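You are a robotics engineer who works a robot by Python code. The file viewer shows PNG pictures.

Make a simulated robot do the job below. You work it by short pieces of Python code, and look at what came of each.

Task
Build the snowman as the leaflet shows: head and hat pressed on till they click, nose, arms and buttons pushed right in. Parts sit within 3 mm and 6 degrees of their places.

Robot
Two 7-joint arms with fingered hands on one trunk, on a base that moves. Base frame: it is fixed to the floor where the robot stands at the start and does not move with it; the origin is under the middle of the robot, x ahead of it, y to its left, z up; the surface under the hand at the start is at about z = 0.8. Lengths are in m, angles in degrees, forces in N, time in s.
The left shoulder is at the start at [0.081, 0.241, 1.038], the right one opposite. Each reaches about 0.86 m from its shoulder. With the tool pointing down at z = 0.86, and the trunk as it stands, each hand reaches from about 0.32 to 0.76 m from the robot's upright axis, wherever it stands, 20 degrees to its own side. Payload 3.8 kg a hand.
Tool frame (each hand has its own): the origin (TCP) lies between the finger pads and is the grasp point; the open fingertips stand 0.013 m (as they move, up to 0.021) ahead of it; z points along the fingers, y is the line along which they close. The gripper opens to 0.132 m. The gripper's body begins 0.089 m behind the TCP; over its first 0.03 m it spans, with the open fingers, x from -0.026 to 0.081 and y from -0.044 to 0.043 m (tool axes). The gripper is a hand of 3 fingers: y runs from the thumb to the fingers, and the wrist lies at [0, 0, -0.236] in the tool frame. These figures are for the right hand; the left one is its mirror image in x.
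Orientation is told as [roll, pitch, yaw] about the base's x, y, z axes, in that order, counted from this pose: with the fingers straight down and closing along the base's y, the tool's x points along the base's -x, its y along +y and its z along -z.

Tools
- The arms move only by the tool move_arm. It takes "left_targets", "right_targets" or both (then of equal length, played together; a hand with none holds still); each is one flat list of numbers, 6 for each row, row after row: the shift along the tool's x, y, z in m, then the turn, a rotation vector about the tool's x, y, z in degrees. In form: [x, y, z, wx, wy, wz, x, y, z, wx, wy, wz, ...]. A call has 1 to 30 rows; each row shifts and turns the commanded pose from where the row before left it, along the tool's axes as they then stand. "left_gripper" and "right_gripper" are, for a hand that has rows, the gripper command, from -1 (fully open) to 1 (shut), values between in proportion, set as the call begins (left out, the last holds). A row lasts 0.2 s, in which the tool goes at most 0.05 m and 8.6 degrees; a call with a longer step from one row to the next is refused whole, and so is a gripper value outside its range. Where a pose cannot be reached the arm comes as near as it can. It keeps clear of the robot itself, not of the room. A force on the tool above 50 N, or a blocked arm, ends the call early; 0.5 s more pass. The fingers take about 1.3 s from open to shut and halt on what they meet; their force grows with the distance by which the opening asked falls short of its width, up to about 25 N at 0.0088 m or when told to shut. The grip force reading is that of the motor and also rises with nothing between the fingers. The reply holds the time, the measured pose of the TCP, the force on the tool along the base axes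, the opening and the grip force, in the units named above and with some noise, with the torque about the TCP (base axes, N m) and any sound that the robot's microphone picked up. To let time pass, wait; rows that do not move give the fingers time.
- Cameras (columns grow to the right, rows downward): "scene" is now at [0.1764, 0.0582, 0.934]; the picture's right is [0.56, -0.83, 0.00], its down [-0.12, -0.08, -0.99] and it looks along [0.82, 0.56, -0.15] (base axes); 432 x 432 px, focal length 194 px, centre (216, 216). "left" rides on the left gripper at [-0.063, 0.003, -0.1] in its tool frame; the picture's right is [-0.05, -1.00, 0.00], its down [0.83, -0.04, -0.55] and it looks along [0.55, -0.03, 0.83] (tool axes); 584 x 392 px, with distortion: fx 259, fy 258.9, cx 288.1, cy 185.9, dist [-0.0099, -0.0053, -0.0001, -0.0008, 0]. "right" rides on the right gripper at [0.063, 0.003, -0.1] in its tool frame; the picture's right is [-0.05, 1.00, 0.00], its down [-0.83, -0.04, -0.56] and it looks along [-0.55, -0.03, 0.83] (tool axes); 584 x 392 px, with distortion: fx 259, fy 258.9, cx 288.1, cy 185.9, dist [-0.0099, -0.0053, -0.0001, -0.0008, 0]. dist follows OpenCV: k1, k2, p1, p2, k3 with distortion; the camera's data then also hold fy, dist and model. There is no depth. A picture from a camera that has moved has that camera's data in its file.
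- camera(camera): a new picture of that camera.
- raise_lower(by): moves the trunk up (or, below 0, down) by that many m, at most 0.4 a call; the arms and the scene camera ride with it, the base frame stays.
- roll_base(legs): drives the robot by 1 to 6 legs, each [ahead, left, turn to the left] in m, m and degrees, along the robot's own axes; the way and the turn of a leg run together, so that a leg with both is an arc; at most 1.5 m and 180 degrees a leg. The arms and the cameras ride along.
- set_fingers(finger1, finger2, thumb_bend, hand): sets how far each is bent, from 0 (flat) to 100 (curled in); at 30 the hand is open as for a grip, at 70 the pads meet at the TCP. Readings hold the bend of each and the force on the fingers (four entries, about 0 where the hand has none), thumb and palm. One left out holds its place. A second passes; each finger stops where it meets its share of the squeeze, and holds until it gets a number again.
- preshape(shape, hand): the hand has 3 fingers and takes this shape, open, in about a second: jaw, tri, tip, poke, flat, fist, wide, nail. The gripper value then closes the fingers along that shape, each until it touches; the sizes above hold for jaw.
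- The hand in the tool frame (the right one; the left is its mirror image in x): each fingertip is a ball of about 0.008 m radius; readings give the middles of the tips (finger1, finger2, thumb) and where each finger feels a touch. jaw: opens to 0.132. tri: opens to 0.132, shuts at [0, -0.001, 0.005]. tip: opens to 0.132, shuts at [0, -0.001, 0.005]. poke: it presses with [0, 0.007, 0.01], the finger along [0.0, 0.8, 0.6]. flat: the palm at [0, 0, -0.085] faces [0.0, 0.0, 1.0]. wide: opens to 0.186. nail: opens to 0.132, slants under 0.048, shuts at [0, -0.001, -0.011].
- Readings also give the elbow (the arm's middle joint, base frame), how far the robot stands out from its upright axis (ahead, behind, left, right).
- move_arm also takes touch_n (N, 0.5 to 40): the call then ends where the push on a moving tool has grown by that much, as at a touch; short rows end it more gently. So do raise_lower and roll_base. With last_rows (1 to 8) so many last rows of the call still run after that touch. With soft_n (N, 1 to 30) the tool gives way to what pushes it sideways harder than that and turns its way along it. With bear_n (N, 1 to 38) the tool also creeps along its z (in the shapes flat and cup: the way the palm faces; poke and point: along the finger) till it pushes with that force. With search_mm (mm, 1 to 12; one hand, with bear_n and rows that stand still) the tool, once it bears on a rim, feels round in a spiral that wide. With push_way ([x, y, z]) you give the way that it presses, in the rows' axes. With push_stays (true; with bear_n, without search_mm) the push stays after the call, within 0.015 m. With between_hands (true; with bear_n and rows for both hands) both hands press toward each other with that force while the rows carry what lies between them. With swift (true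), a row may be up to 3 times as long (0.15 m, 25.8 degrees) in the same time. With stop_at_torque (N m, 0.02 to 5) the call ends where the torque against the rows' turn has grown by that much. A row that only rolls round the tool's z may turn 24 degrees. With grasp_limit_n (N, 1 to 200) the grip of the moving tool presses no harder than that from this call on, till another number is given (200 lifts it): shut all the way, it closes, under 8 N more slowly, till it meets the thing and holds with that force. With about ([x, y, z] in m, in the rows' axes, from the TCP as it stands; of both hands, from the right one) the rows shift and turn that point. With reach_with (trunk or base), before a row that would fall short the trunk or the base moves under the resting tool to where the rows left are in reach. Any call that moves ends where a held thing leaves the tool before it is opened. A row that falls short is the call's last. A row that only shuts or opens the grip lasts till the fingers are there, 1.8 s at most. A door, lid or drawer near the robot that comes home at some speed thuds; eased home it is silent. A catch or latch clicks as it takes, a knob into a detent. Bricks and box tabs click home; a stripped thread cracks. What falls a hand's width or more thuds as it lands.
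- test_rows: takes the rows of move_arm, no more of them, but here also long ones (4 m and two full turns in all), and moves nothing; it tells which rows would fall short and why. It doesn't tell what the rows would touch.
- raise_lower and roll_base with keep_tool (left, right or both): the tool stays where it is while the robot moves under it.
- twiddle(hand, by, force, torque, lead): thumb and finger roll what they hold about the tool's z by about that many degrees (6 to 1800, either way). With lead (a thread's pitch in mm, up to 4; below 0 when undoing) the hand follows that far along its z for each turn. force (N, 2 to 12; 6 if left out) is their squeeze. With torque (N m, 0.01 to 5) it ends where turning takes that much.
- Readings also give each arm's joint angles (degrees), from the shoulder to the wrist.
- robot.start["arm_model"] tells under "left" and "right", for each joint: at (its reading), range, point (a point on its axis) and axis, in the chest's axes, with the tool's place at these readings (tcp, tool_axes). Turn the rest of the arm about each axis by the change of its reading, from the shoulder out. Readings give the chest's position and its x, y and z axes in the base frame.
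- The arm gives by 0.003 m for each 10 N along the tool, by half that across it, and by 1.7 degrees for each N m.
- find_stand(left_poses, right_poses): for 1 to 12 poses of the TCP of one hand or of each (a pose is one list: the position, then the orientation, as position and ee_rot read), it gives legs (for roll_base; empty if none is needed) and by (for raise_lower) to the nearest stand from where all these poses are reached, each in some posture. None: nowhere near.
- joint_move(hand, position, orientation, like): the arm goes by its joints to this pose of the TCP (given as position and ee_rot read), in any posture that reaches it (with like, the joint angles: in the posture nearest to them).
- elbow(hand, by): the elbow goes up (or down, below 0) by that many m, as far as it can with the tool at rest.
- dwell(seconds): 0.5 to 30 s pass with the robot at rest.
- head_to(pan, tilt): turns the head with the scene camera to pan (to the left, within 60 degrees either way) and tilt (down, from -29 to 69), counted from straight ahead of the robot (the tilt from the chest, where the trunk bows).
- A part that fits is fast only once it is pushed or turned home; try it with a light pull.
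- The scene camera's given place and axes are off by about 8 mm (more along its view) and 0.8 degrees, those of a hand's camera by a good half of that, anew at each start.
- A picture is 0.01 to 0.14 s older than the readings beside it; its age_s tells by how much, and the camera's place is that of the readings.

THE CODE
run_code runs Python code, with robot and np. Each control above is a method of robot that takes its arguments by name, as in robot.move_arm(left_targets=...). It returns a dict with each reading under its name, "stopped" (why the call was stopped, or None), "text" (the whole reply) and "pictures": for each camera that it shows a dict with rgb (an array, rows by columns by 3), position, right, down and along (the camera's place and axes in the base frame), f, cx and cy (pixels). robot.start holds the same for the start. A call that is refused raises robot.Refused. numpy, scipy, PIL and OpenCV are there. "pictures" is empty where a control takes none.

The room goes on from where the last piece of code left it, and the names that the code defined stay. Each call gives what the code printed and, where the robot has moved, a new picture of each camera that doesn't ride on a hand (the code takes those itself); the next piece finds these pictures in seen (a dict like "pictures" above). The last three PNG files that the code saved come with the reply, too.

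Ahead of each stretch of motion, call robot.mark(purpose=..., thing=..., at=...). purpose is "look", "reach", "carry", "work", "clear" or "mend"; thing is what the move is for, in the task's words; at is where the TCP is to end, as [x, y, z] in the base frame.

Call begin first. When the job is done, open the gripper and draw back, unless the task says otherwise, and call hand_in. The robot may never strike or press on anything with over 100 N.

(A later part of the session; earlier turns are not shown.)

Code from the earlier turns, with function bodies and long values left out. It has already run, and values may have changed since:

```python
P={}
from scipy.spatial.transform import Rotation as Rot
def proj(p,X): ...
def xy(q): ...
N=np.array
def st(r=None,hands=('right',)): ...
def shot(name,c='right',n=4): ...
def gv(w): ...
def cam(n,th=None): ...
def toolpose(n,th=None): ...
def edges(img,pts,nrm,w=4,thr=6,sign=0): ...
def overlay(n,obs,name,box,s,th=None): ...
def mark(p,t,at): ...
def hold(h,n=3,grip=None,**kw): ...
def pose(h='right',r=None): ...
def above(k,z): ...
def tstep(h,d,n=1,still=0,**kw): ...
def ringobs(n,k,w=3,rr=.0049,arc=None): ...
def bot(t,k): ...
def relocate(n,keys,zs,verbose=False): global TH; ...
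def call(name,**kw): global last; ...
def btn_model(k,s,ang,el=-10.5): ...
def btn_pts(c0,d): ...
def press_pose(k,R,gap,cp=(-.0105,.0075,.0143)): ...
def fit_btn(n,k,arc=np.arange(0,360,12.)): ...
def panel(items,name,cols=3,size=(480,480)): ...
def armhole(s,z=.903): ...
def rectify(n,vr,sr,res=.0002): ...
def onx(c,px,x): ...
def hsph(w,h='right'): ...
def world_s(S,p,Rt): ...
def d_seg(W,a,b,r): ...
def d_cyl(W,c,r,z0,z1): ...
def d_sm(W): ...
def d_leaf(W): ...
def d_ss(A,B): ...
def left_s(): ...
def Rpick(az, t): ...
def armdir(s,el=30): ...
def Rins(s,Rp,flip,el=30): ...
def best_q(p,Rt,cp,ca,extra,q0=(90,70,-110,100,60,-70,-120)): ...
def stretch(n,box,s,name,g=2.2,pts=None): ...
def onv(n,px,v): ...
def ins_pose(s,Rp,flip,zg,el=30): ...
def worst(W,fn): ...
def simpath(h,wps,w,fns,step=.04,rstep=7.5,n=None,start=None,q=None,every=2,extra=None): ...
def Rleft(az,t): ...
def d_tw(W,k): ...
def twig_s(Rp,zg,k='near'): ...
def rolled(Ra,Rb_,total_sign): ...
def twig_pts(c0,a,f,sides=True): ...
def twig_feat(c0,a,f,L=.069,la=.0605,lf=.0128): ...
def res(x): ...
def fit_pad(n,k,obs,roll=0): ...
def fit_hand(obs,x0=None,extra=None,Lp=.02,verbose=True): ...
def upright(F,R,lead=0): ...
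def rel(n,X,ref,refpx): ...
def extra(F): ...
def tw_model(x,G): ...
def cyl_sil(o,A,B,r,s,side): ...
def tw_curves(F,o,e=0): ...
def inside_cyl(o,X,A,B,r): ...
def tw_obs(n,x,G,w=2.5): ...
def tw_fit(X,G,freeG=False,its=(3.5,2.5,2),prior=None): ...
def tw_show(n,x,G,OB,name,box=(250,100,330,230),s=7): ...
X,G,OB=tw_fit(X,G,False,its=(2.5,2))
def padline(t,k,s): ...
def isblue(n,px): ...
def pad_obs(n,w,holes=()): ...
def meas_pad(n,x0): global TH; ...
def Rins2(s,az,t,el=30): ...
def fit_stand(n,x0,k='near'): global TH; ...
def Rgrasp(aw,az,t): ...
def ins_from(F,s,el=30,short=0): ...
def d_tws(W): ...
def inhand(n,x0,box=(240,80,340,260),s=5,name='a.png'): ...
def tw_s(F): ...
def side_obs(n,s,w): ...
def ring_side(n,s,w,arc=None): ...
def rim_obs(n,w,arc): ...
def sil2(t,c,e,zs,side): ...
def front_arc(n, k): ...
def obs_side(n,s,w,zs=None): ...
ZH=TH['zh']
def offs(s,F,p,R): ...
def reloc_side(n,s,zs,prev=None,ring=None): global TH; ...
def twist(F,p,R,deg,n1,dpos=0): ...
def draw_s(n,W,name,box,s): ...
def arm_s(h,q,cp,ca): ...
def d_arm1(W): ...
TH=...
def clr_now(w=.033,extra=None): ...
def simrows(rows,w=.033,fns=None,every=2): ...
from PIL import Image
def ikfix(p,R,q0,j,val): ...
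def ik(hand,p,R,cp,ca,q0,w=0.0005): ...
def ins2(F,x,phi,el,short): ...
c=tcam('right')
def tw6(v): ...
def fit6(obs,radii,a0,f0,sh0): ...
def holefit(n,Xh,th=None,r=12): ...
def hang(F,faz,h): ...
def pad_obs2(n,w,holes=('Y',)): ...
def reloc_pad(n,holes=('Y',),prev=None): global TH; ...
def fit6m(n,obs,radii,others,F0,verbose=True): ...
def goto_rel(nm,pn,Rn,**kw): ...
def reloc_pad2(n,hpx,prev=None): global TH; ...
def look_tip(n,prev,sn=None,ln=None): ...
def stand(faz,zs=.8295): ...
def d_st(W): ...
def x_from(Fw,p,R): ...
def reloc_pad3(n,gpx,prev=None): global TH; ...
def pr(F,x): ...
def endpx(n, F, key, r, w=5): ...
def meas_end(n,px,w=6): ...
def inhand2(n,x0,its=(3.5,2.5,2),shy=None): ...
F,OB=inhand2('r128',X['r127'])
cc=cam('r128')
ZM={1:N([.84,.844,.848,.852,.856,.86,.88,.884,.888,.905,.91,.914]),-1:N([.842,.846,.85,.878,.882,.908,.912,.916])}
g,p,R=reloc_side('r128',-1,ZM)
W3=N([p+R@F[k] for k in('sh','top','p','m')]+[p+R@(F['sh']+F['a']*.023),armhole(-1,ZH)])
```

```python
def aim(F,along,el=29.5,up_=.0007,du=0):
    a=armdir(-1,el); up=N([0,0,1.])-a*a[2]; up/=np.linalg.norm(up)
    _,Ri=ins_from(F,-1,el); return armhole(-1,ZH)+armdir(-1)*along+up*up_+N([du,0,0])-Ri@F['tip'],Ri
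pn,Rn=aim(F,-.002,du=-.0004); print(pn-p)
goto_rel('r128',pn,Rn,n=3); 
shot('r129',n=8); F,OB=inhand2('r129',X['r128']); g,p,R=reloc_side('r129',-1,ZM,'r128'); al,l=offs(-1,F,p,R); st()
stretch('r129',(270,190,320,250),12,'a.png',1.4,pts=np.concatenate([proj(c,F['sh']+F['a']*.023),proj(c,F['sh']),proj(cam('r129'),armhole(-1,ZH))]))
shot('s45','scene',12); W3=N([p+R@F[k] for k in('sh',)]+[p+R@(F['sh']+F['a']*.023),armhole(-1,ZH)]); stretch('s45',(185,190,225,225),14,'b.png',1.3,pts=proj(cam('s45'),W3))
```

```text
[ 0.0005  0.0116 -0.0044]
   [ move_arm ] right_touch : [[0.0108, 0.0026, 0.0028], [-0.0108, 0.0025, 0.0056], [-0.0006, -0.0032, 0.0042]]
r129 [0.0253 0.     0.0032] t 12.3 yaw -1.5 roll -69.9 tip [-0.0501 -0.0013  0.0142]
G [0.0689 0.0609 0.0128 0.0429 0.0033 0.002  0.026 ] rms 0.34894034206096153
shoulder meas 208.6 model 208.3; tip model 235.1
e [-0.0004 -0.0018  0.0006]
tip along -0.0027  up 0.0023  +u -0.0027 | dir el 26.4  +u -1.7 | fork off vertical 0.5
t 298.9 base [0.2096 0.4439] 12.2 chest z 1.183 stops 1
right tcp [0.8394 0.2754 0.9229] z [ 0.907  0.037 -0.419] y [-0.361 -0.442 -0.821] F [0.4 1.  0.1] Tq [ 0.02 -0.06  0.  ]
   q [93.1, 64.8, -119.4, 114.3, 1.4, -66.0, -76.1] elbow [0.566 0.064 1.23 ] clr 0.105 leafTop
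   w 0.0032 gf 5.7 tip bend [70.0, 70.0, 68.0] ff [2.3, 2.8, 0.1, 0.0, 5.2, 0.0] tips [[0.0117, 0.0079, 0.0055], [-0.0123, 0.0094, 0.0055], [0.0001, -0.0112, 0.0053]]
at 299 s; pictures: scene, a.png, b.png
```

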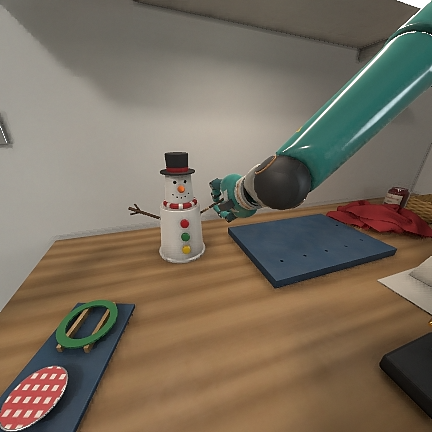

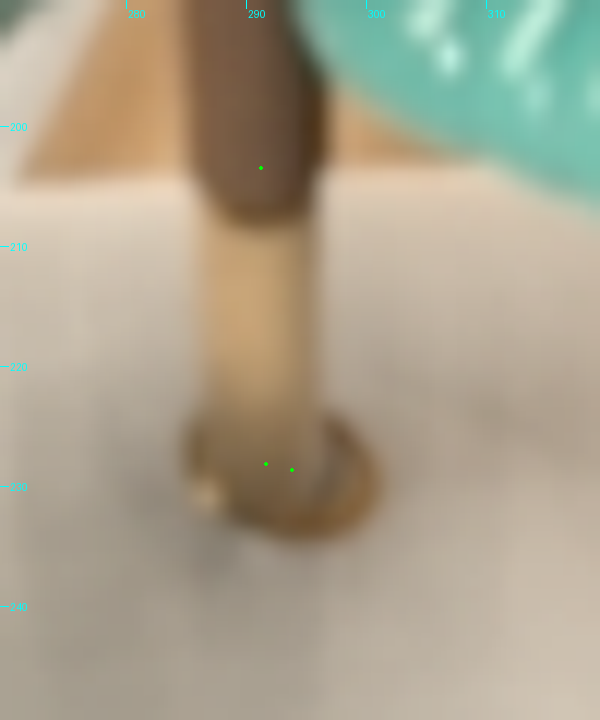

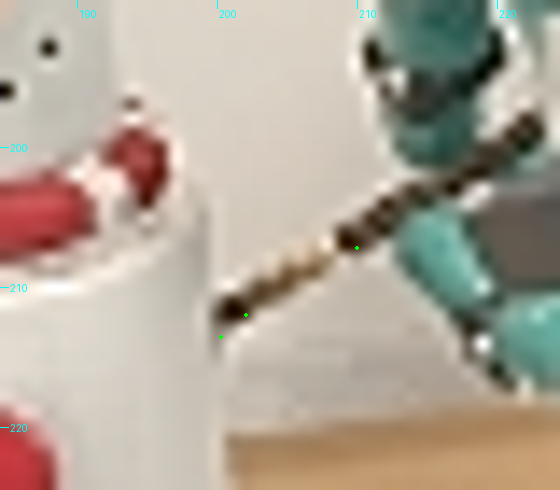

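```python
pn,Rn=aim(F,-.001,el=29,up_=.0007,du=-.0007); print(pn-p)
goto_rel('r129',pn,Rn,n=3,touch_n=2)
def look_side(n,prev,sn=None):
    global F
    shot(n,n=8); F,OB=inhand2(n,X[prev]); g,p,R=reloc_side(n,-1,ZM,prev); al,l=offs(-1,F,p,R)
    stretch(n,(270,185,320,245),12,'a.png',1.4,pts=np.concatenate([proj(c,F['sh']+F['a']*.023),proj(c,F['sh']),proj(cam(n),armhole(-1,ZH))]))
    if sn:
        shot(sn,'scene',12); W3=N([p+R@F['sh'],p+R@(F['sh']+F['a']*.023),armhole(-1,ZH)]); stretch(sn,(185,190,225,225),14,'b.png',1.3,pts=proj(cam(sn),W3))
    return p,R
p,R=look_side('r130','r129','s46'); st()
```

```text
[ 0.0005  0.0018 -0.0003]
   [ move_arm ] right_touch : [[0.0114, 0.0025, 0.0022], [-0.0107, 0.0027, 0.006], [0.0001, -0.0044, 0.0041]]
r130 [0.0253 0.0002 0.0032] t 12.3 yaw -0.6 roll -70.0 tip [-0.0501 -0.0003  0.0141]
G [0.0689 0.0609 0.0128 0.0429 0.0033 0.002  0.026 ] rms 0.39196827881592433
shoulder meas 208.7 model 208.3; tip model 235.2
e [ 0.0005 -0.001   0.0005]
tip along -0.0011  up 0.0010  +u -0.0023 | dir el 29.9  +u -0.5 | fork off vertical 0.3
t 299.9 base [0.2096 0.4439] 12.2 chest z 1.183 stops 1
right tcp [0.8386 0.2777 0.9203] z [ 0.913 -0.001 -0.407] y [-0.359 -0.471 -0.806] F [-0.4  1.   0.5] Tq [-0.02 -0.02  0.  ]
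   q [93.4, 62.7, -119.5, 114.0, 3.1, -69.6, -77.7] elbow [0.573 0.074 1.228] clr 0.112 leafTop
   w 0.0039 gf 5.9 tip bend [70.0, 70.0, 68.0] ff [2.2, 2.5, 0.0, 0.0, 5.0, 0.0] tips [[0.0117, 0.0079, 0.0055], [-0.0123, 0.0094, 0.0055], [0.0001, -0.0112, 0.0053]]
at 300 s; pictures: scene, a.png, b.png
```

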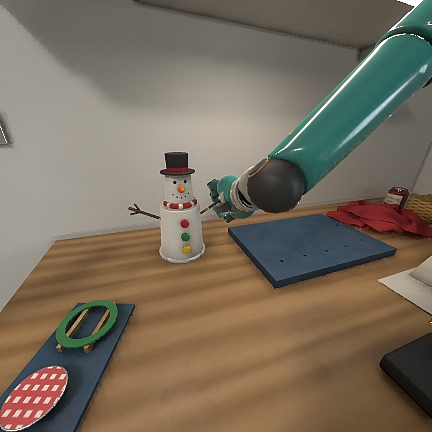

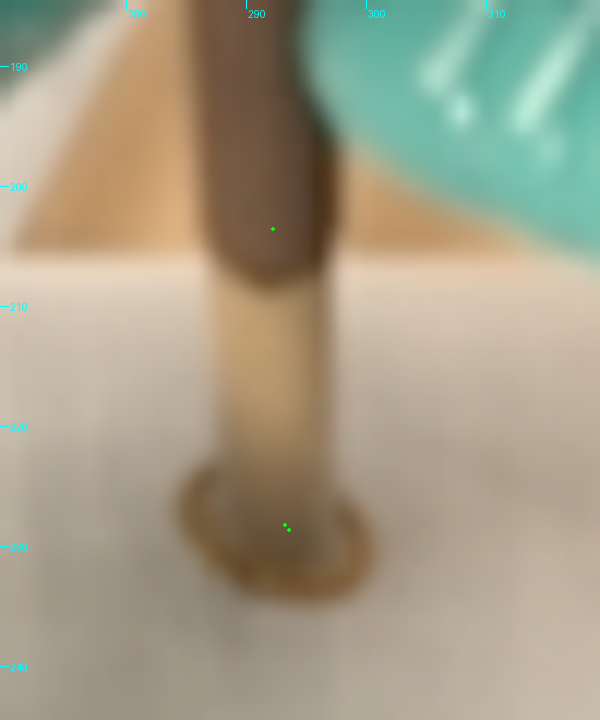

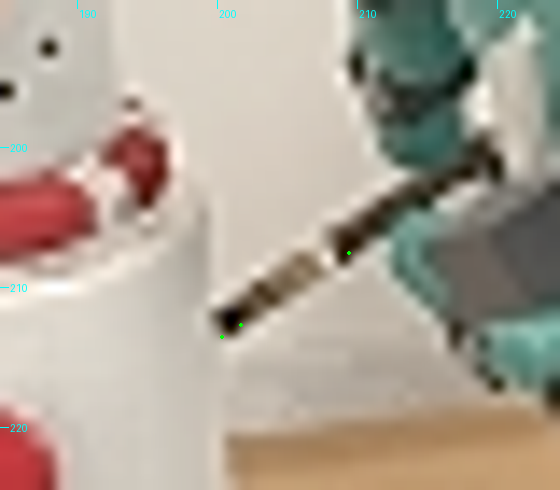

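```python
mark('work','second twig arm',aim(F,.021)[0])
a=armdir(-1,29.5); Rb_=pose('right')[1]
def rowsfrom(ds): return [float(x) for d in ds for x in np.r_[Rb_.T@xy(d),0,0,0]]
call('move_arm',right_targets=rowsfrom([N([.0013,0,0])+a*.0008,a*.002,a*.002,a*.002,a*.002]),touch_n=2)
p,R=look_side('r131','r130','s47'); st()
```

```text
[ move_arm ] right_touch : [[0.0107, 0.0027, 0.003], [-0.0111, 0.003, 0.006], [0.0007, -0.0041, 0.0038]]
r131 [0.0253 0.0002 0.0032] t 12.5 yaw -0.7 roll -70.0 tip [-0.0501 -0.0004  0.0143]
G [0.0689 0.0609 0.0128 0.0429 0.0033 0.002  0.026 ] rms 0.35010580449848633
shoulder meas 208.5 model 208.2; tip model 234.9
e [-0.0012 -0.0004 -0.    ]
tip along 0.0076  up 0.0001  +u -0.0009 | dir el 29.9  +u -0.3 | fork off vertical 0.2
t 301.4 base [0.2096 0.4439] 12.2 chest z 1.183 stops 1
right tcp [0.8399 0.2844 0.9187] z [ 0.914 -0.003 -0.407] y [-0.36  -0.472 -0.805] F [ 0.6  0.2 -0.8] Tq [-0.01  0.    0.  ]
   q [92.9, 61.3, -119.1, 113.1, 3.4, -70.1, -77.5] elbow [0.577 0.079 1.224] clr 0.113 leafTop
   w 0.0039 gf 5.6 tip bend [70.0, 70.0, 68.0] ff [2.5, 2.6, 0.1, 0.0, 5.3, 0.1] tips [[0.0117, 0.0079, 0.0055], [-0.0123, 0.0094, 0.0055], [0.0001, -0.0112, 0.0053]]
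at 301 s; pictures: scene, a.png, b.png
```

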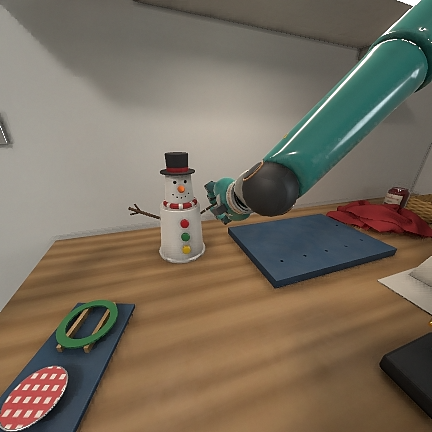

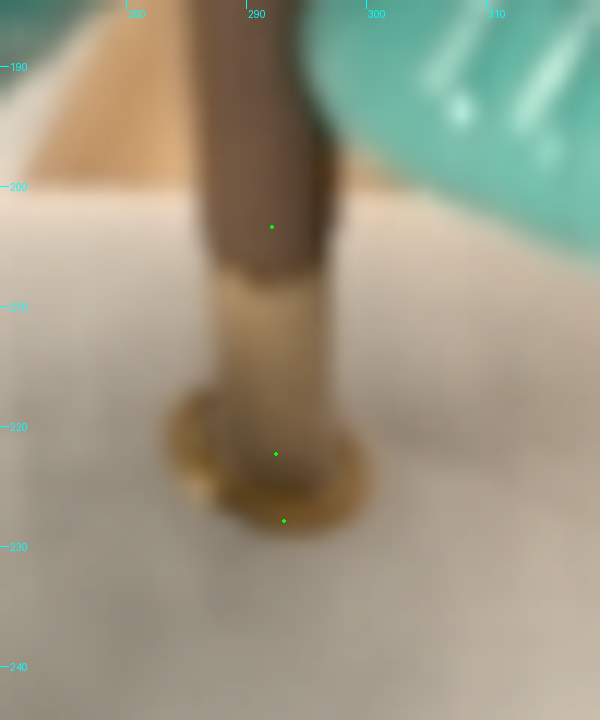

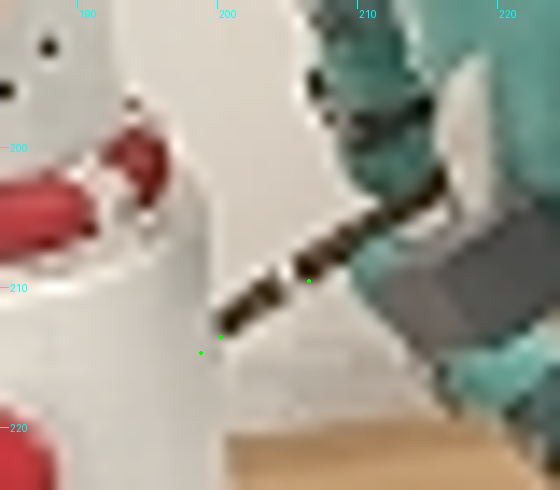

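```python
Rb_=pose('right')[1]
call('move_arm',right_targets=rowsfrom([N([.0005,0,0])+a*.003]+[a*.003]*2+[a*.002]*4),touch_n=2)
p,R=look_side('r132','r131','s48'); st()
```

```text
STOPPED move_arm : stopped in row 7 (right hand): the force on the tool changed by as much as was asked; the commanded pose now lies on the row's line, as far along as the tool go
   [ move_arm ] right_touch : [[0.0109, 0.0038, 0.0038], [-0.0104, 0.003, 0.0061], [-0.0004, -0.0036, 0.0033]]
r132 [0.0251 0.0003 0.0012] t 10.2 yaw -1.1 roll -64.1 tip [-0.0503 -0.0007  0.0102]
G [0.0689 0.0609 0.0128 0.0429 0.0033 0.002  0.026 ] rms 0.5031905725316222
shoulder meas 212.2 model 211.7; tip model 240.0
e [-0.0001 -0.0013  0.0007]
tip along 0.0236  up 0.0023  +u -0.0042 | dir el 28.6  +u -2.2 | fork off vertical -5.6
t 303.6 base [0.2096 0.4439] 12.2 chest z 1.183 stops 1
right tcp [0.8418 0.2986 0.9105] z [ 0.914 -0.    -0.406] y [-0.358 -0.471 -0.806] F [ 1.1 -1.9  1.2] Tq [ 0.03 -0.03 -0.01]
   q [91.9, 58.5, -118.2, 111.4, 4.0, -71.1, -77.3] elbow [0.583 0.091 1.216] clr 0.117 leafTop
   w 0.004 gf 5.6 tip bend [70.0, 69.0, 68.0] ff [2.9, 2.6, 0.1, 0.1, 5.7, 0.0] tips [[0.0117, 0.0079, 0.0055], [-0.0123, 0.0094, 0.0055], [-0.0005, -0.0119, 0.0026]]
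at 304 s; pictures: scene, a.png, b.png
```

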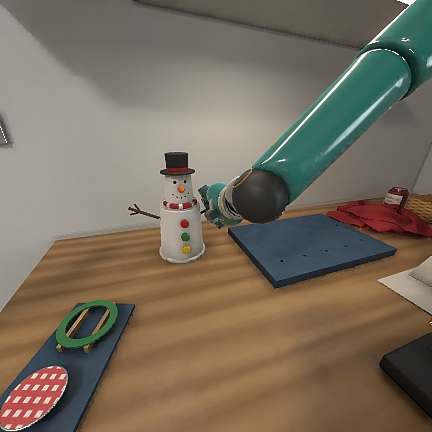

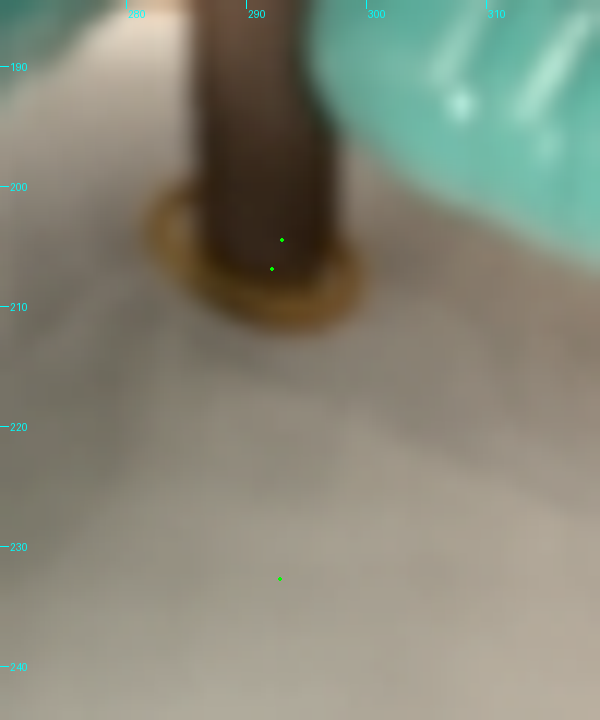

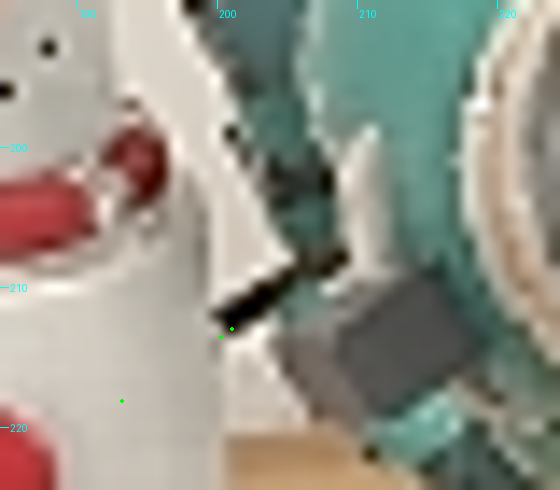

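```python
def inhole(n,x0,its=(3.5,2.5,2),show=True):
    p,R=toolpose(n); Hh=armhole(-1,ZH)+[0,0,.0005]
    def pr(F,x):
        d=Hh-(p+R@F['sh']); aw=R@F['a']; return np.tile((d-aw*(d@aw))/.001,3)
    Xn,_,OB=tw_fit({n:N(x0)},G,False,its=its,prior={n:pr}); X[n]=Xn[n]; F=tw_model(X[n],G); offs(-1,F,p,R)
    if show: tw_show(n,X[n],G,OB,'a.png',(235,60,335,240),5)
    return F
F=inhole('r132',X['r131'])
Xn,_,OB=tw_fit({'r132':X['r131']},G,False,its=(3.5,2.5,2)); offs(-1,tw_model(Xn['r132'],G),p,R)
for n in ('r131','r132'):
    Fn=tw_model(X[n],G); print(n,{k:proj(c,Fn[k])[0].round(1) for k in('top','p','m')})
a_=np.concatenate([P[n]['rgb'][60:160,235:335] for n in('r131','r132')],1); Image.fromarray(np.clip(a_*1.2,0,255).astype('uint8')).resize((1200,600),Image.LANCZOS).save('b.png')
```

```text
r132 [0.0249 0.0002 0.0039] t 13.6 yaw -1.3 roll -66.3 tip [-0.0494 -0.0009  0.0158]
G [0.0689 0.0609 0.0128 0.0429 0.0033 0.002  0.026 ] rms 0.38003603505618694
tip along 0.0240  up 0.0005  +u 0.0012 | dir el 29.6  +u 1.0 | fork off vertical -3.4
r132 [0.0248 0.0002 0.0041] t 13.8 yaw -1.3 roll -66.5 tip [-0.0494 -0.0009  0.0163]
G [0.0689 0.0609 0.0128 0.0429 0.0033 0.002  0.026 ] rms 0.4029020479044772
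tip along 0.0240  up 0.0004  +u 0.0016 | dir el 29.7  +u 1.2 | fork off vertical -3.2
r131 {'top': array([287.4,  76.3]), 'p': array([255.1, 104.9]), 'm': array([319.4,  91.1])}
r132 {'top': array([288.8,  75.6]), 'p': array([256.8, 105. ]), 'm': array([319.6,  89.5])}
at 304 s; pictures: a.png, b.png
```

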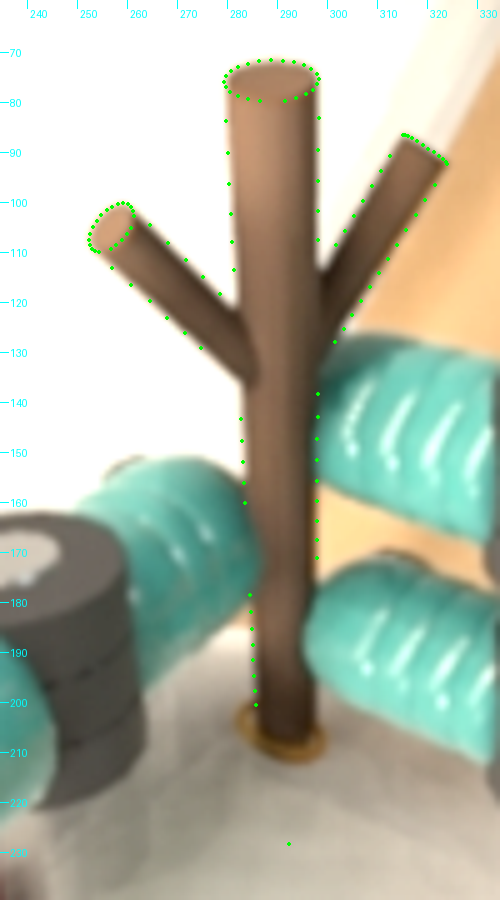

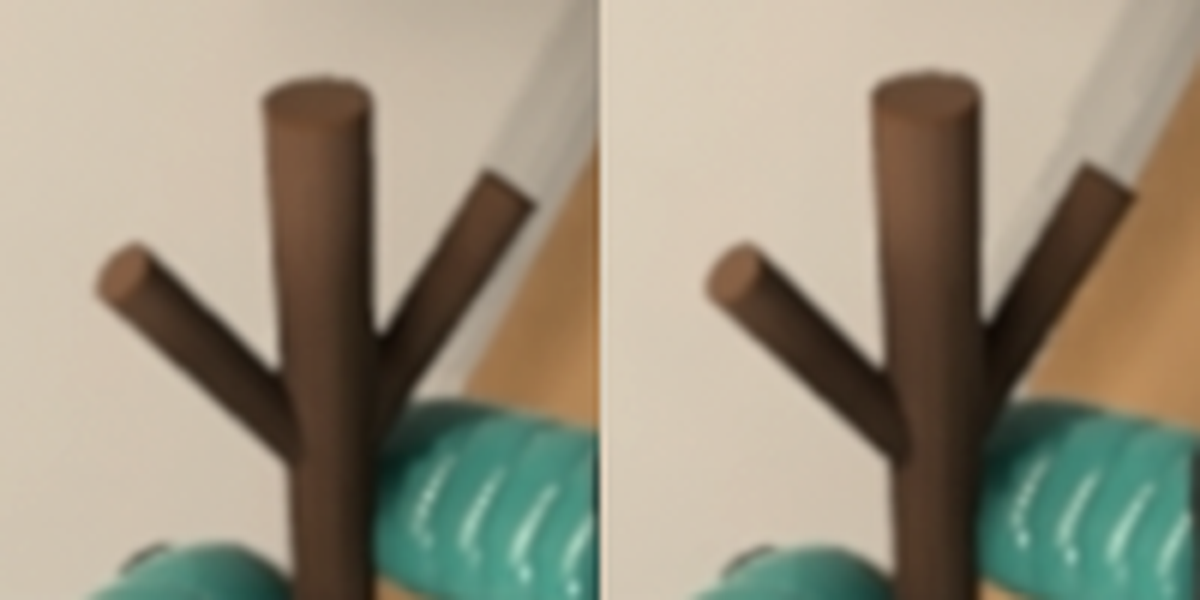

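```python
n1=N([1.,0,0]); aw=R@F['a']
pn,Rn=twist(F,p,R,2.2,n1,dpos=-aw*.0007+N([-.0004,0,-.0002])); print(pn-p)
goto_rel('r132',pn,Rn,n=2,still=3)
shot('r133',n=8); g,p,R=reloc_side('r133',-1,ZM,'r132'); F=inhole('r133',X['r132']); st()
```

```text
[-0.0004 -0.0005  0.0003]
   [ move_arm ] left_mean force : [-0.32  0.19  0.23]
   [ move_arm ] right_mean force : [-0.1  -0.27  0.08]
   [ move_arm ] right_touch : [[0.0116, 0.0026, 0.0029], [-0.0113, 0.0031, 0.0064], [0.0008, -0.0042, 0.0026]]
e [-0.0005 -0.0016  0.0005]
r133 [0.0251 0.0002 0.0041] t 14.9 yaw -1.4 roll -66.3 tip [-0.0493 -0.001   0.0172]
G [0.0689 0.0609 0.0128 0.0429 0.0033 0.002  0.026 ] rms 0.3989362090540571
tip along 0.0229  up -0.0001  +u 0.0016 | dir el 30.0  +u 2.2 | fork off vertical -1.5
t 304.7 base [0.2096 0.4439] 12.2 chest z 1.183 stops 1
right tcp [0.8412 0.2984 0.911 ] z [ 0.902 -0.015 -0.432] y [-0.39  -0.462 -0.796] F [ 0.6 -0.6  0.8] Tq [0.03 0.02 0.  ]
   q [92.7, 58.7, -117.8, 111.5, 7.1, -70.4, -78.2] elbow [0.581 0.092 1.222] clr 0.121 leafTop
   w 0.0039 gf 5.6 tip bend [70.0, 69.0, 68.0] ff [2.9, 2.3, 0.1, 0.1, 5.6, 0.1] tips [[0.0117, 0.0079, 0.0055], [-0.0123, 0.0094, 0.0055], [-0.0005, -0.0119, 0.0026]]
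at 305 s; pictures: scene, a.png
```

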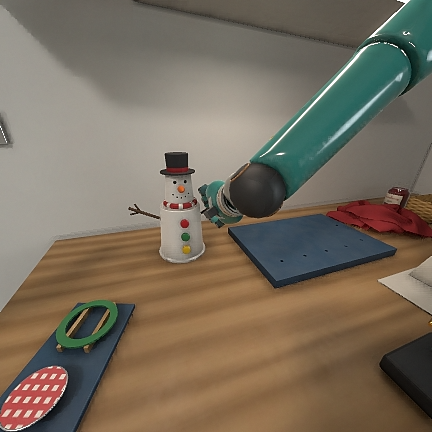

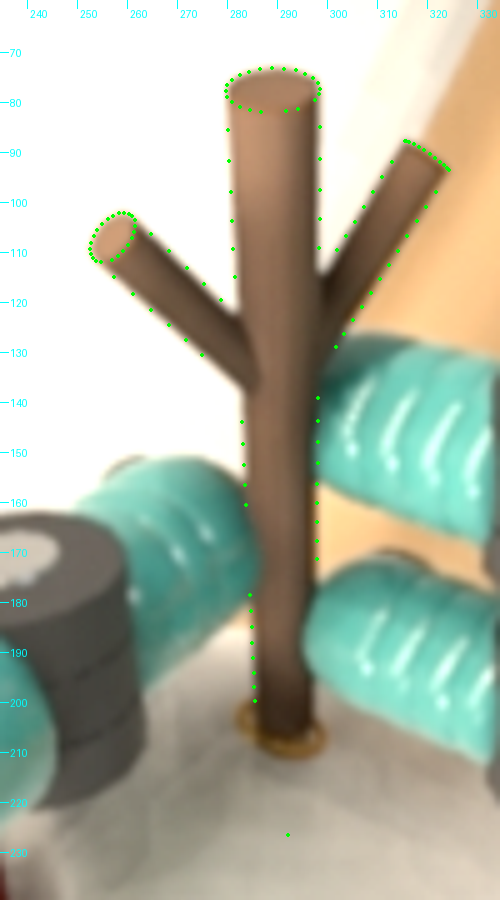

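```python
for w in (.016,.02,.025): print(w,worst(world_s(hsph(w),p,R),d_sm))
mark('clear','second twig arm',p-R[:,2]*.12+[0,-.03,.03])
hold('right',1,grip=gv(.019)); st()
shot('r134',n=10); g,p,R=reloc_side('r134',-1,ZM,'r133'); F=inhole('r134',X['r133'])
stretch('r134',(270,180,315,225),14,'b.png',2.0,pts=np.concatenate([proj(c,F['sh']),proj(cam('r134'),armhole(-1,ZH))]))
```

```text
0.016 [('th2', 0.0039), ('th3', 0.005), ('th1', 0.005)]
0.02 [('th2', 0.0039), ('th1', 0.0044), ('th3', 0.0056)]
0.025 [('th1', 0.0039), ('th2', 0.0043), ('th0', 0.0059)]
   [ move_arm ] left_mean force : [0.09 0.09 0.14]
   [ move_arm ] right_mean force : [-0.23 -0.14  0.15]
t 305.9 base [0.2096 0.4439] 12.2 chest z 1.183 stops 1
right tcp [0.841  0.2971 0.9102] z [ 0.902 -0.017 -0.432] y [-0.39  -0.463 -0.796] F [ 0.6 -0.2 -0.4] Tq [-0.01 -0.04  0.  ]
   q [92.7, 58.7, -117.8, 111.5, 7.1, -70.4, -78.2] elbow [0.581 0.092 1.222] clr 0.121 leafTop
   w 0.0192 gf 0.0 tip bend [64.0, 64.0, 64.0] ff [0.0, 0.0, 0.0, 0.1, 0.0, 0.0] tips [[0.0118, 0.0175, 0.0064], [-0.0126, 0.0173, 0.0045], [-0.0001, -0.0185, 0.004]]
e [-0.0006 -0.0016  0.0006]
r134 [0.025  0.0012 0.0046] t 13.5 yaw -3.4 roll -75.4 tip [-0.0495 -0.0018  0.0165]
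G [0.0689 0.0609 0.0128 0.0429 0.0033 0.002  0.026 ] rms 0.35441252132159523
tip along 0.0226  up 0.0008  +u 0.0011 | dir el 27.7  +u 1.7 | fork off vertical 7.6
at 306 s; pictures: scene, a.png, b.png
```

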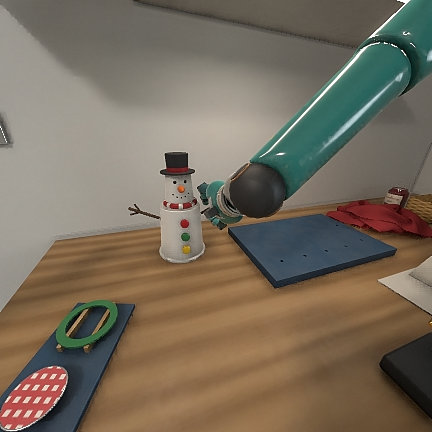

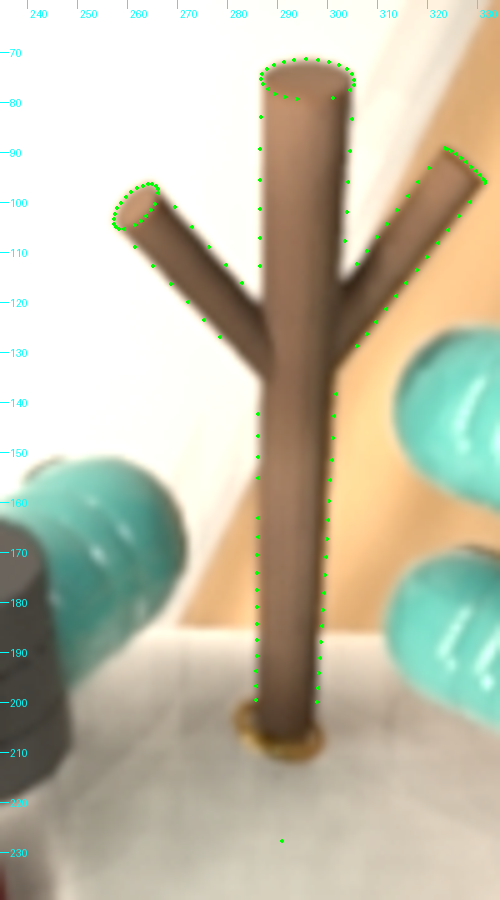

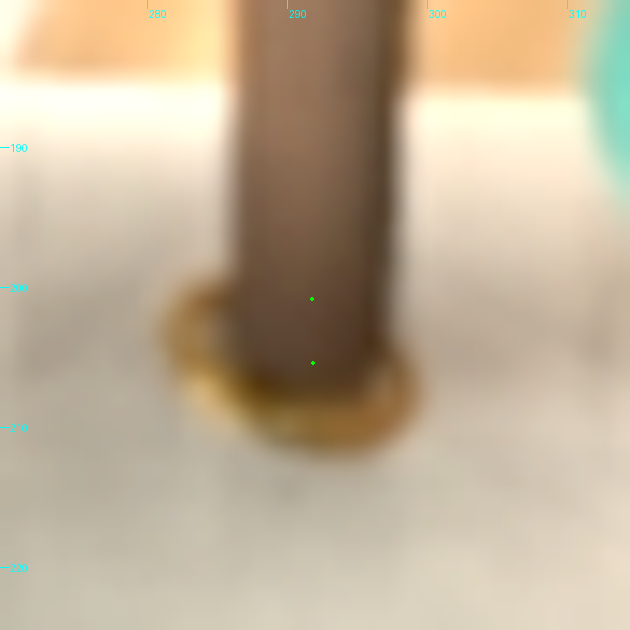

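```python
mark('mend','second twig arm',p)
Fd=tw_model(N([.025,.0001,.0042,np.radians(12.5),np.radians(-.3),X['r134'][5]]),G)
def frame(F): return np.stack([F['a'],F['f'],np.cross(F['a'],F['f'])],1)
Rn=R@frame(F)@frame(Fd).T; pn=p+R@F['sh']-Rn@Fd['sh']; print(pn-p,np.degrees(Rot.from_matrix(R.T@Rn).as_rotvec()),worst(world_s(hsph(.019),pn,Rn),d_sm))
goto_rel('r134',pn,Rn,n=2)
shot('r135',n=10); g,p,R=reloc_side('r135',-1,ZM,'r134'); x0=X['r134'].copy(); x0[1:5]=[.0001,.0042,np.radians(12.5),np.radians(-.3)]; F=inhole('r135',x0)
```

```text
[-0.0001 -0.0004 -0.0011] [0.6884 0.9656 2.9857] [('th2', 0.0052), ('th1', 0.0061), ('th3', 0.0063)]
e [-0.0004 -0.0009  0.0019]
r135 [0.0245 0.0005 0.0048] t 13.3 yaw -0.9 roll -75.9 tip [-0.0491 -0.0002  0.0164]
G [0.0689 0.0609 0.0128 0.0429 0.0033 0.002  0.026 ] rms 0.3408059037904817
tip along 0.0225  up 0.0008  +u 0.0021 | dir el 27.7  +u 2.4 | fork off vertical 8.6
at 307 s; pictures: scene, a.png
```

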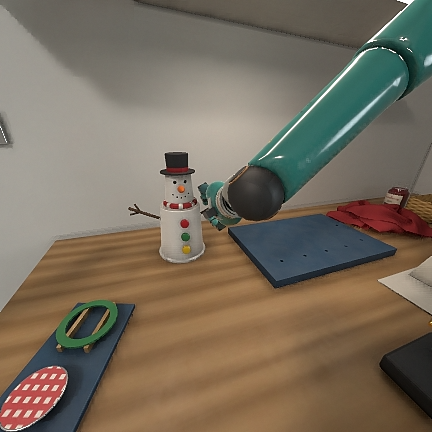

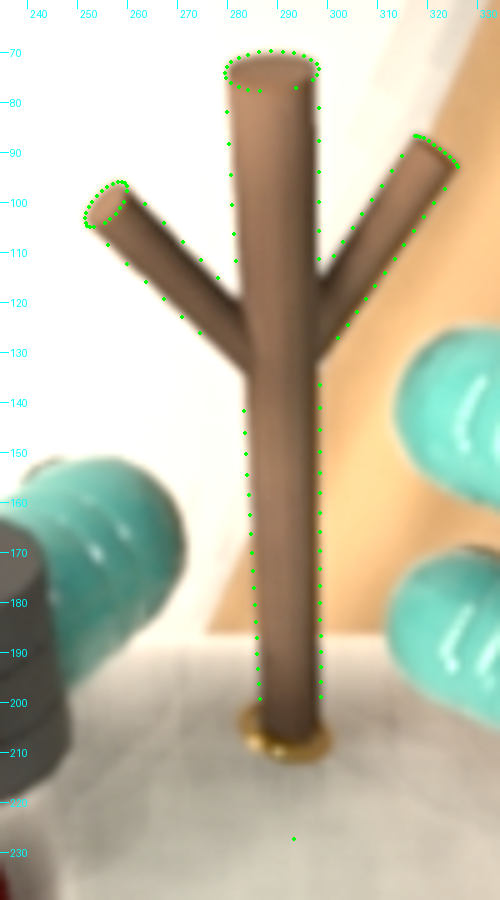

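```python
hold('right',3,grip=1,grasp_limit_n=3); st()
shot('r136',n=10); g,p,R=reloc_side('r136',-1,ZM,'r135'); F=inhole('r136',X['r135'])
```

```text
[ move_arm ] left_mean force : [ 0.26  0.   -0.21]
   [ move_arm ] right_mean force : [-0.15 -0.15  0.03]
   [ move_arm ] right_touch : [[0.0109, 0.0033, 0.0043], [-0.0117, 0.003, 0.0072], [-0.0005, -0.0041, 0.0052]]
t 308.1 base [0.2096 0.4439] 12.2 chest z 1.183 stops 1
right tcp [0.8404 0.2979 0.9097] z [ 0.905 -0.028 -0.424] y [-0.395 -0.419 -0.817] F [ 0.6 -0.5 -0.6] Tq [ 0.02 -0.03  0.  ]
   q [91.6, 58.3, -116.8, 111.3, 6.7, -71.9, -75.9] elbow [0.584 0.093 1.216] clr 0.118 leafTop
   w 0.0023 gf 2.8 tip bend [69.0, 69.0, 69.0] ff [1.6, 2.0, 0.0, 0.1, 3.4, 0.0] tips [[0.0122, 0.0088, 0.0063], [-0.0119, 0.0085, 0.0061], [-0.0003, -0.011, 0.0038]]
e [-0.0002 -0.0007  0.0017]
r136 [ 0.0245 -0.0001  0.0053] t 12.2 yaw 0.3 roll -77.8 tip [-0.0494  0.0002  0.016 ]
G [0.0689 0.0609 0.0128 0.0429 0.0033 0.002  0.026 ] rms 0.37453350360221066
tip along 0.0229  up 0.0007  +u 0.0017 | dir el 28.4  +u 0.9 | fork off vertical 10.4
at 308 s; pictures: scene, a.png
```

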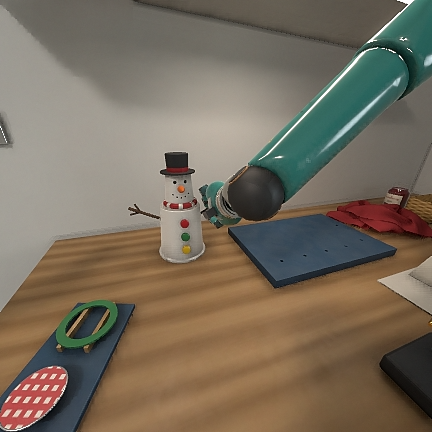

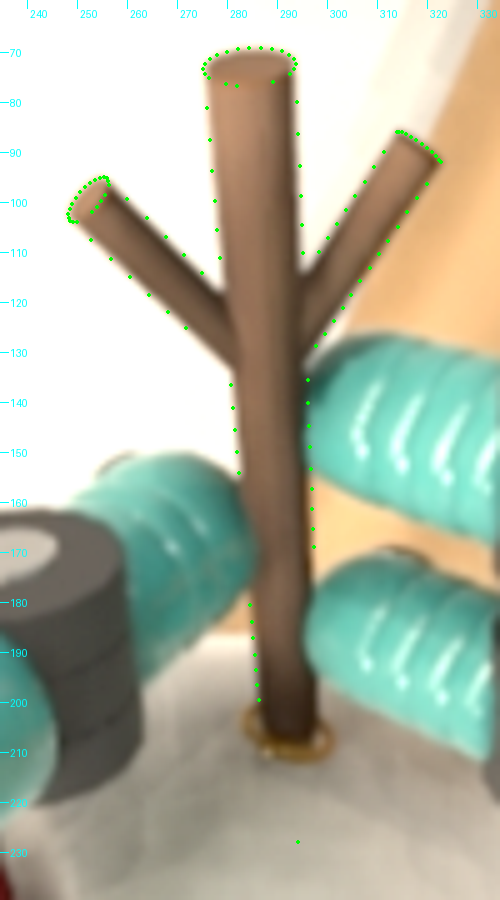

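```python
pn,Rn=twist(F,p,R,-11,n1); print(pn-p,worst(world_s(hsph(.019),pn,Rn),d_sm))
goto_rel('r136',pn,Rn,n=4,still=2); st()
shot('r137',n=10); g,p,R=reloc_side('r137',-1,ZM,'r136'); F=inhole('r137',X['r136'])
```

```text
[-0.0003 -0.0004 -0.0008] [('th2', 0.0048), ('th1', 0.0053), ('th3', 0.006)]
   [ move_arm ] left_mean force : [-0.27 -0.04  0.2 ]
   [ move_arm ] right_mean force : [-0.27 -0.24 -0.6 ]
   [ move_arm ] right_touch : [[0.0106, 0.0027, 0.0041], [-0.0112, 0.0033, 0.0061], [0.0002, -0.0042, 0.0048]]
t 309.4 base [0.2096 0.4439] 12.2 chest z 1.183 stops 1
right tcp [0.8405 0.2966 0.9088] z [ 0.964  0.056 -0.261] y [-0.209 -0.447 -0.869] F [-1.  -0.9 -0.6] Tq [-0.01 -0.01  0.03]
   q [86.8, 58.0, -119.0, 110.3, -9.9, -76.2, -70.9] elbow [0.581 0.087 1.194] clr 0.094 leafTop
   w 0.0023 gf 2.6 tip bend [69.0, 69.0, 69.0] ff [1.8, 1.8, 0.0, 0.0, 3.6, 0.1] tips [[0.0122, 0.0088, 0.0063], [-0.0119, 0.0085, 0.0061], [-0.0003, -0.011, 0.0038]]
e [ 0.0018 -0.001   0.0005]
r137 [ 0.0247 -0.0001  0.0055] t 11.2 yaw -0.4 roll -77.5 tip [-0.0498 -0.0005  0.0154]
G [0.0689 0.0609 0.0128 0.0429 0.0033 0.002  0.026 ] rms 0.43521051702747265
tip along 0.0223  up 0.0013  +u 0.0017 | dir el 27.1  +u 0.1 | fork off vertical -1.0
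at 309 s; pictures: scene, a.png
```

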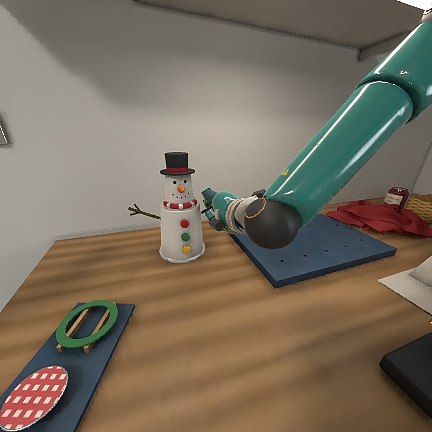

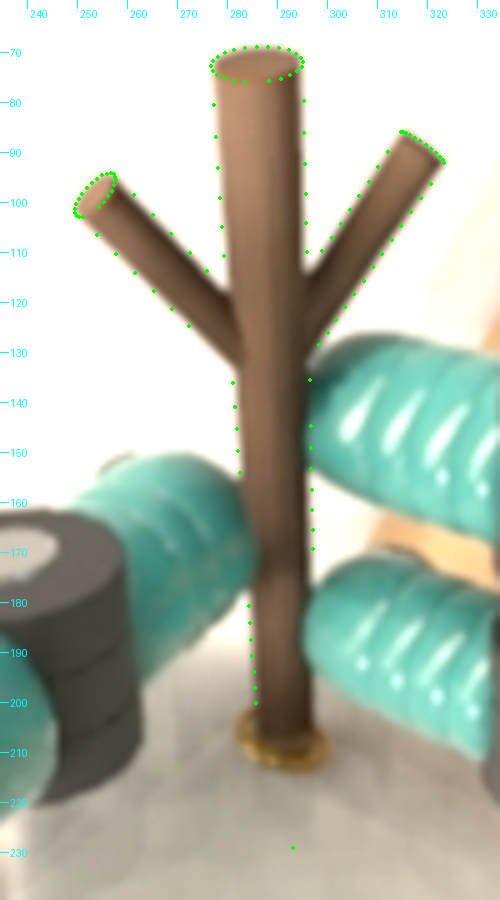

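```python
Rb_=pose('right')[1]; a=armdir(-1,28)
call('move_arm',right_targets=rowsfrom([a*.0007+N([0,0,.0002])]*3+[np.zeros(3)]*2),touch_n=1.2); st()
shot('r138',n=10); g,p,R=reloc_side('r138',-1,ZM,'r137'); F=inhole('r138',X['r137'])
a_=np.concatenate([P[n]['rgb'][185:225,272:312] for n in('r132','r134','r137','r138')],1); Image.fromarray(np.clip(a_*1.7,0,255).astype('uint8')).resize((1280,320),Image.LANCZOS).save('b.png')
```

```text
STOPPED move_arm : stopped in row 4 (right hand): the force on the tool changed by as much as was asked; the commanded pose now lies on the row's line, as far along as the tool go
   [ move_arm ] right_touch : [[0.0102, 0.0032, 0.0037], [-0.0117, 0.0034, 0.0062], [-0.0002, -0.0041, 0.0055]]
t 310.7 base [0.2096 0.4439] 12.2 chest z 1.183 stops 1
right tcp [0.8398 0.2971 0.9081] z [ 0.963  0.054 -0.265] y [-0.214 -0.448 -0.868] F [ 0.1 -0.9  1. ] Tq [0.   0.   0.02]
   q [86.9, 57.8, -118.9, 110.2, -9.7, -76.2, -71.0] elbow [0.58  0.087 1.192] clr 0.094 leafTop
   w 0.0023 gf 3.6 tip bend [69.0, 69.0, 69.0] ff [1.4, 2.2, 0.0, 0.0, 3.5, 0.1] tips [[0.0122, 0.0088, 0.0063], [-0.0119, 0.0085, 0.0061], [-0.0003, -0.011, 0.0038]]
e [ 0.0001 -0.      0.0006]
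r138 [ 0.0245 -0.0001  0.0054] t 11.0 yaw 0.5 roll -77.2 tip [-0.0496  0.0003  0.015 ]
G [0.0689 0.0609 0.0128 0.0429 0.0033 0.002  0.026 ] rms 0.3920493389292459
tip along 0.0240  up 0.0008  +u 0.0017 | dir el 28.0  +u -0.3 | fork off vertical -1.1
at 311 s; pictures: scene, a.png, b.png
```

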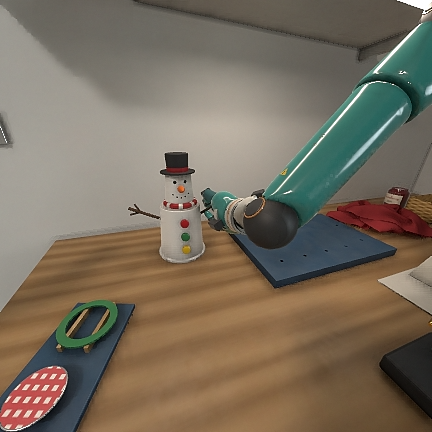

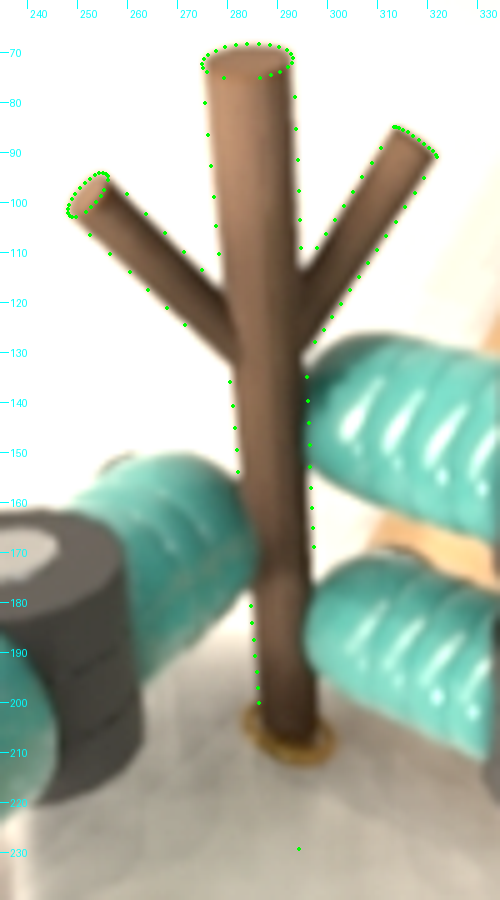

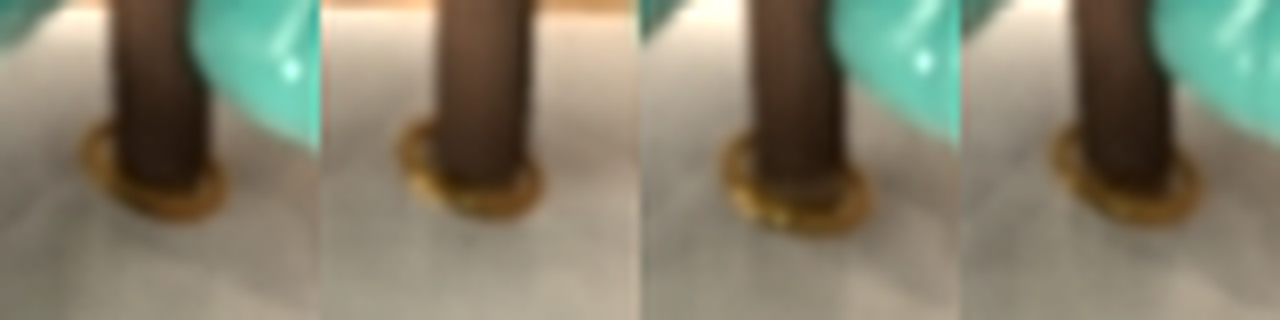

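```python
mark('clear','second twig arm',p-R[:,2]*.12+[0,-.03,.03])
hold('right',1,grip=gv(.019)); st()
shot('r139',n=12); g,p,R=reloc_side('r139',-1,ZM,'r138'); F=inhole('r139',X['r138'])
a_=np.concatenate([P[n]['rgb'][185:225,272:312] for n in('r132','r137','r138','r139')],1); Image.fromarray(np.clip(a_*1.7,0,255).astype('uint8')).resize((1280,320),Image.LANCZOS).save('b.png')
```

```text
[ move_arm ] left_mean force : [ 0.03  0.19 -0.35]
   [ move_arm ] right_mean force : [-0.09 -0.57  0.3 ]
t 311.9 base [0.2096 0.4439] 12.2 chest z 1.183 stops 1
right tcp [0.84   0.2972 0.908 ] z [ 0.963  0.054 -0.265] y [-0.214 -0.448 -0.868] F [-0.8 -0.1  0. ] Tq [0.   0.01 0.05]
   q [86.8, 57.8, -118.8, 110.2, -9.7, -76.2, -71.0] elbow [0.582 0.084 1.192] clr 0.094 leafTop
   w 0.0172 gf 0.0 tip bend [64.0, 64.0, 65.0] ff [0.0, 0.0, 0.0, 0.0, 0.1, 0.1] tips [[0.0116, 0.0175, 0.0063], [-0.0123, 0.0178, 0.0064], [0.0, -0.0177, 0.004]]
e [0.0002 0.0006 0.0006]
r139 [0.0245 0.0012 0.0048] t 10.0 yaw -1.0 roll -67.1 tip [-0.0497  0.0003  0.0135]
G [0.0689 0.0609 0.0128 0.0429 0.0033 0.002  0.026 ] rms 0.3961226663716171
tip along 0.0245  up 0.0014  +u 0.0004 | dir el 26.3  +u -0.9 | fork off vertical -11.2
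at 312 s; pictures: scene, a.png, b.png
```

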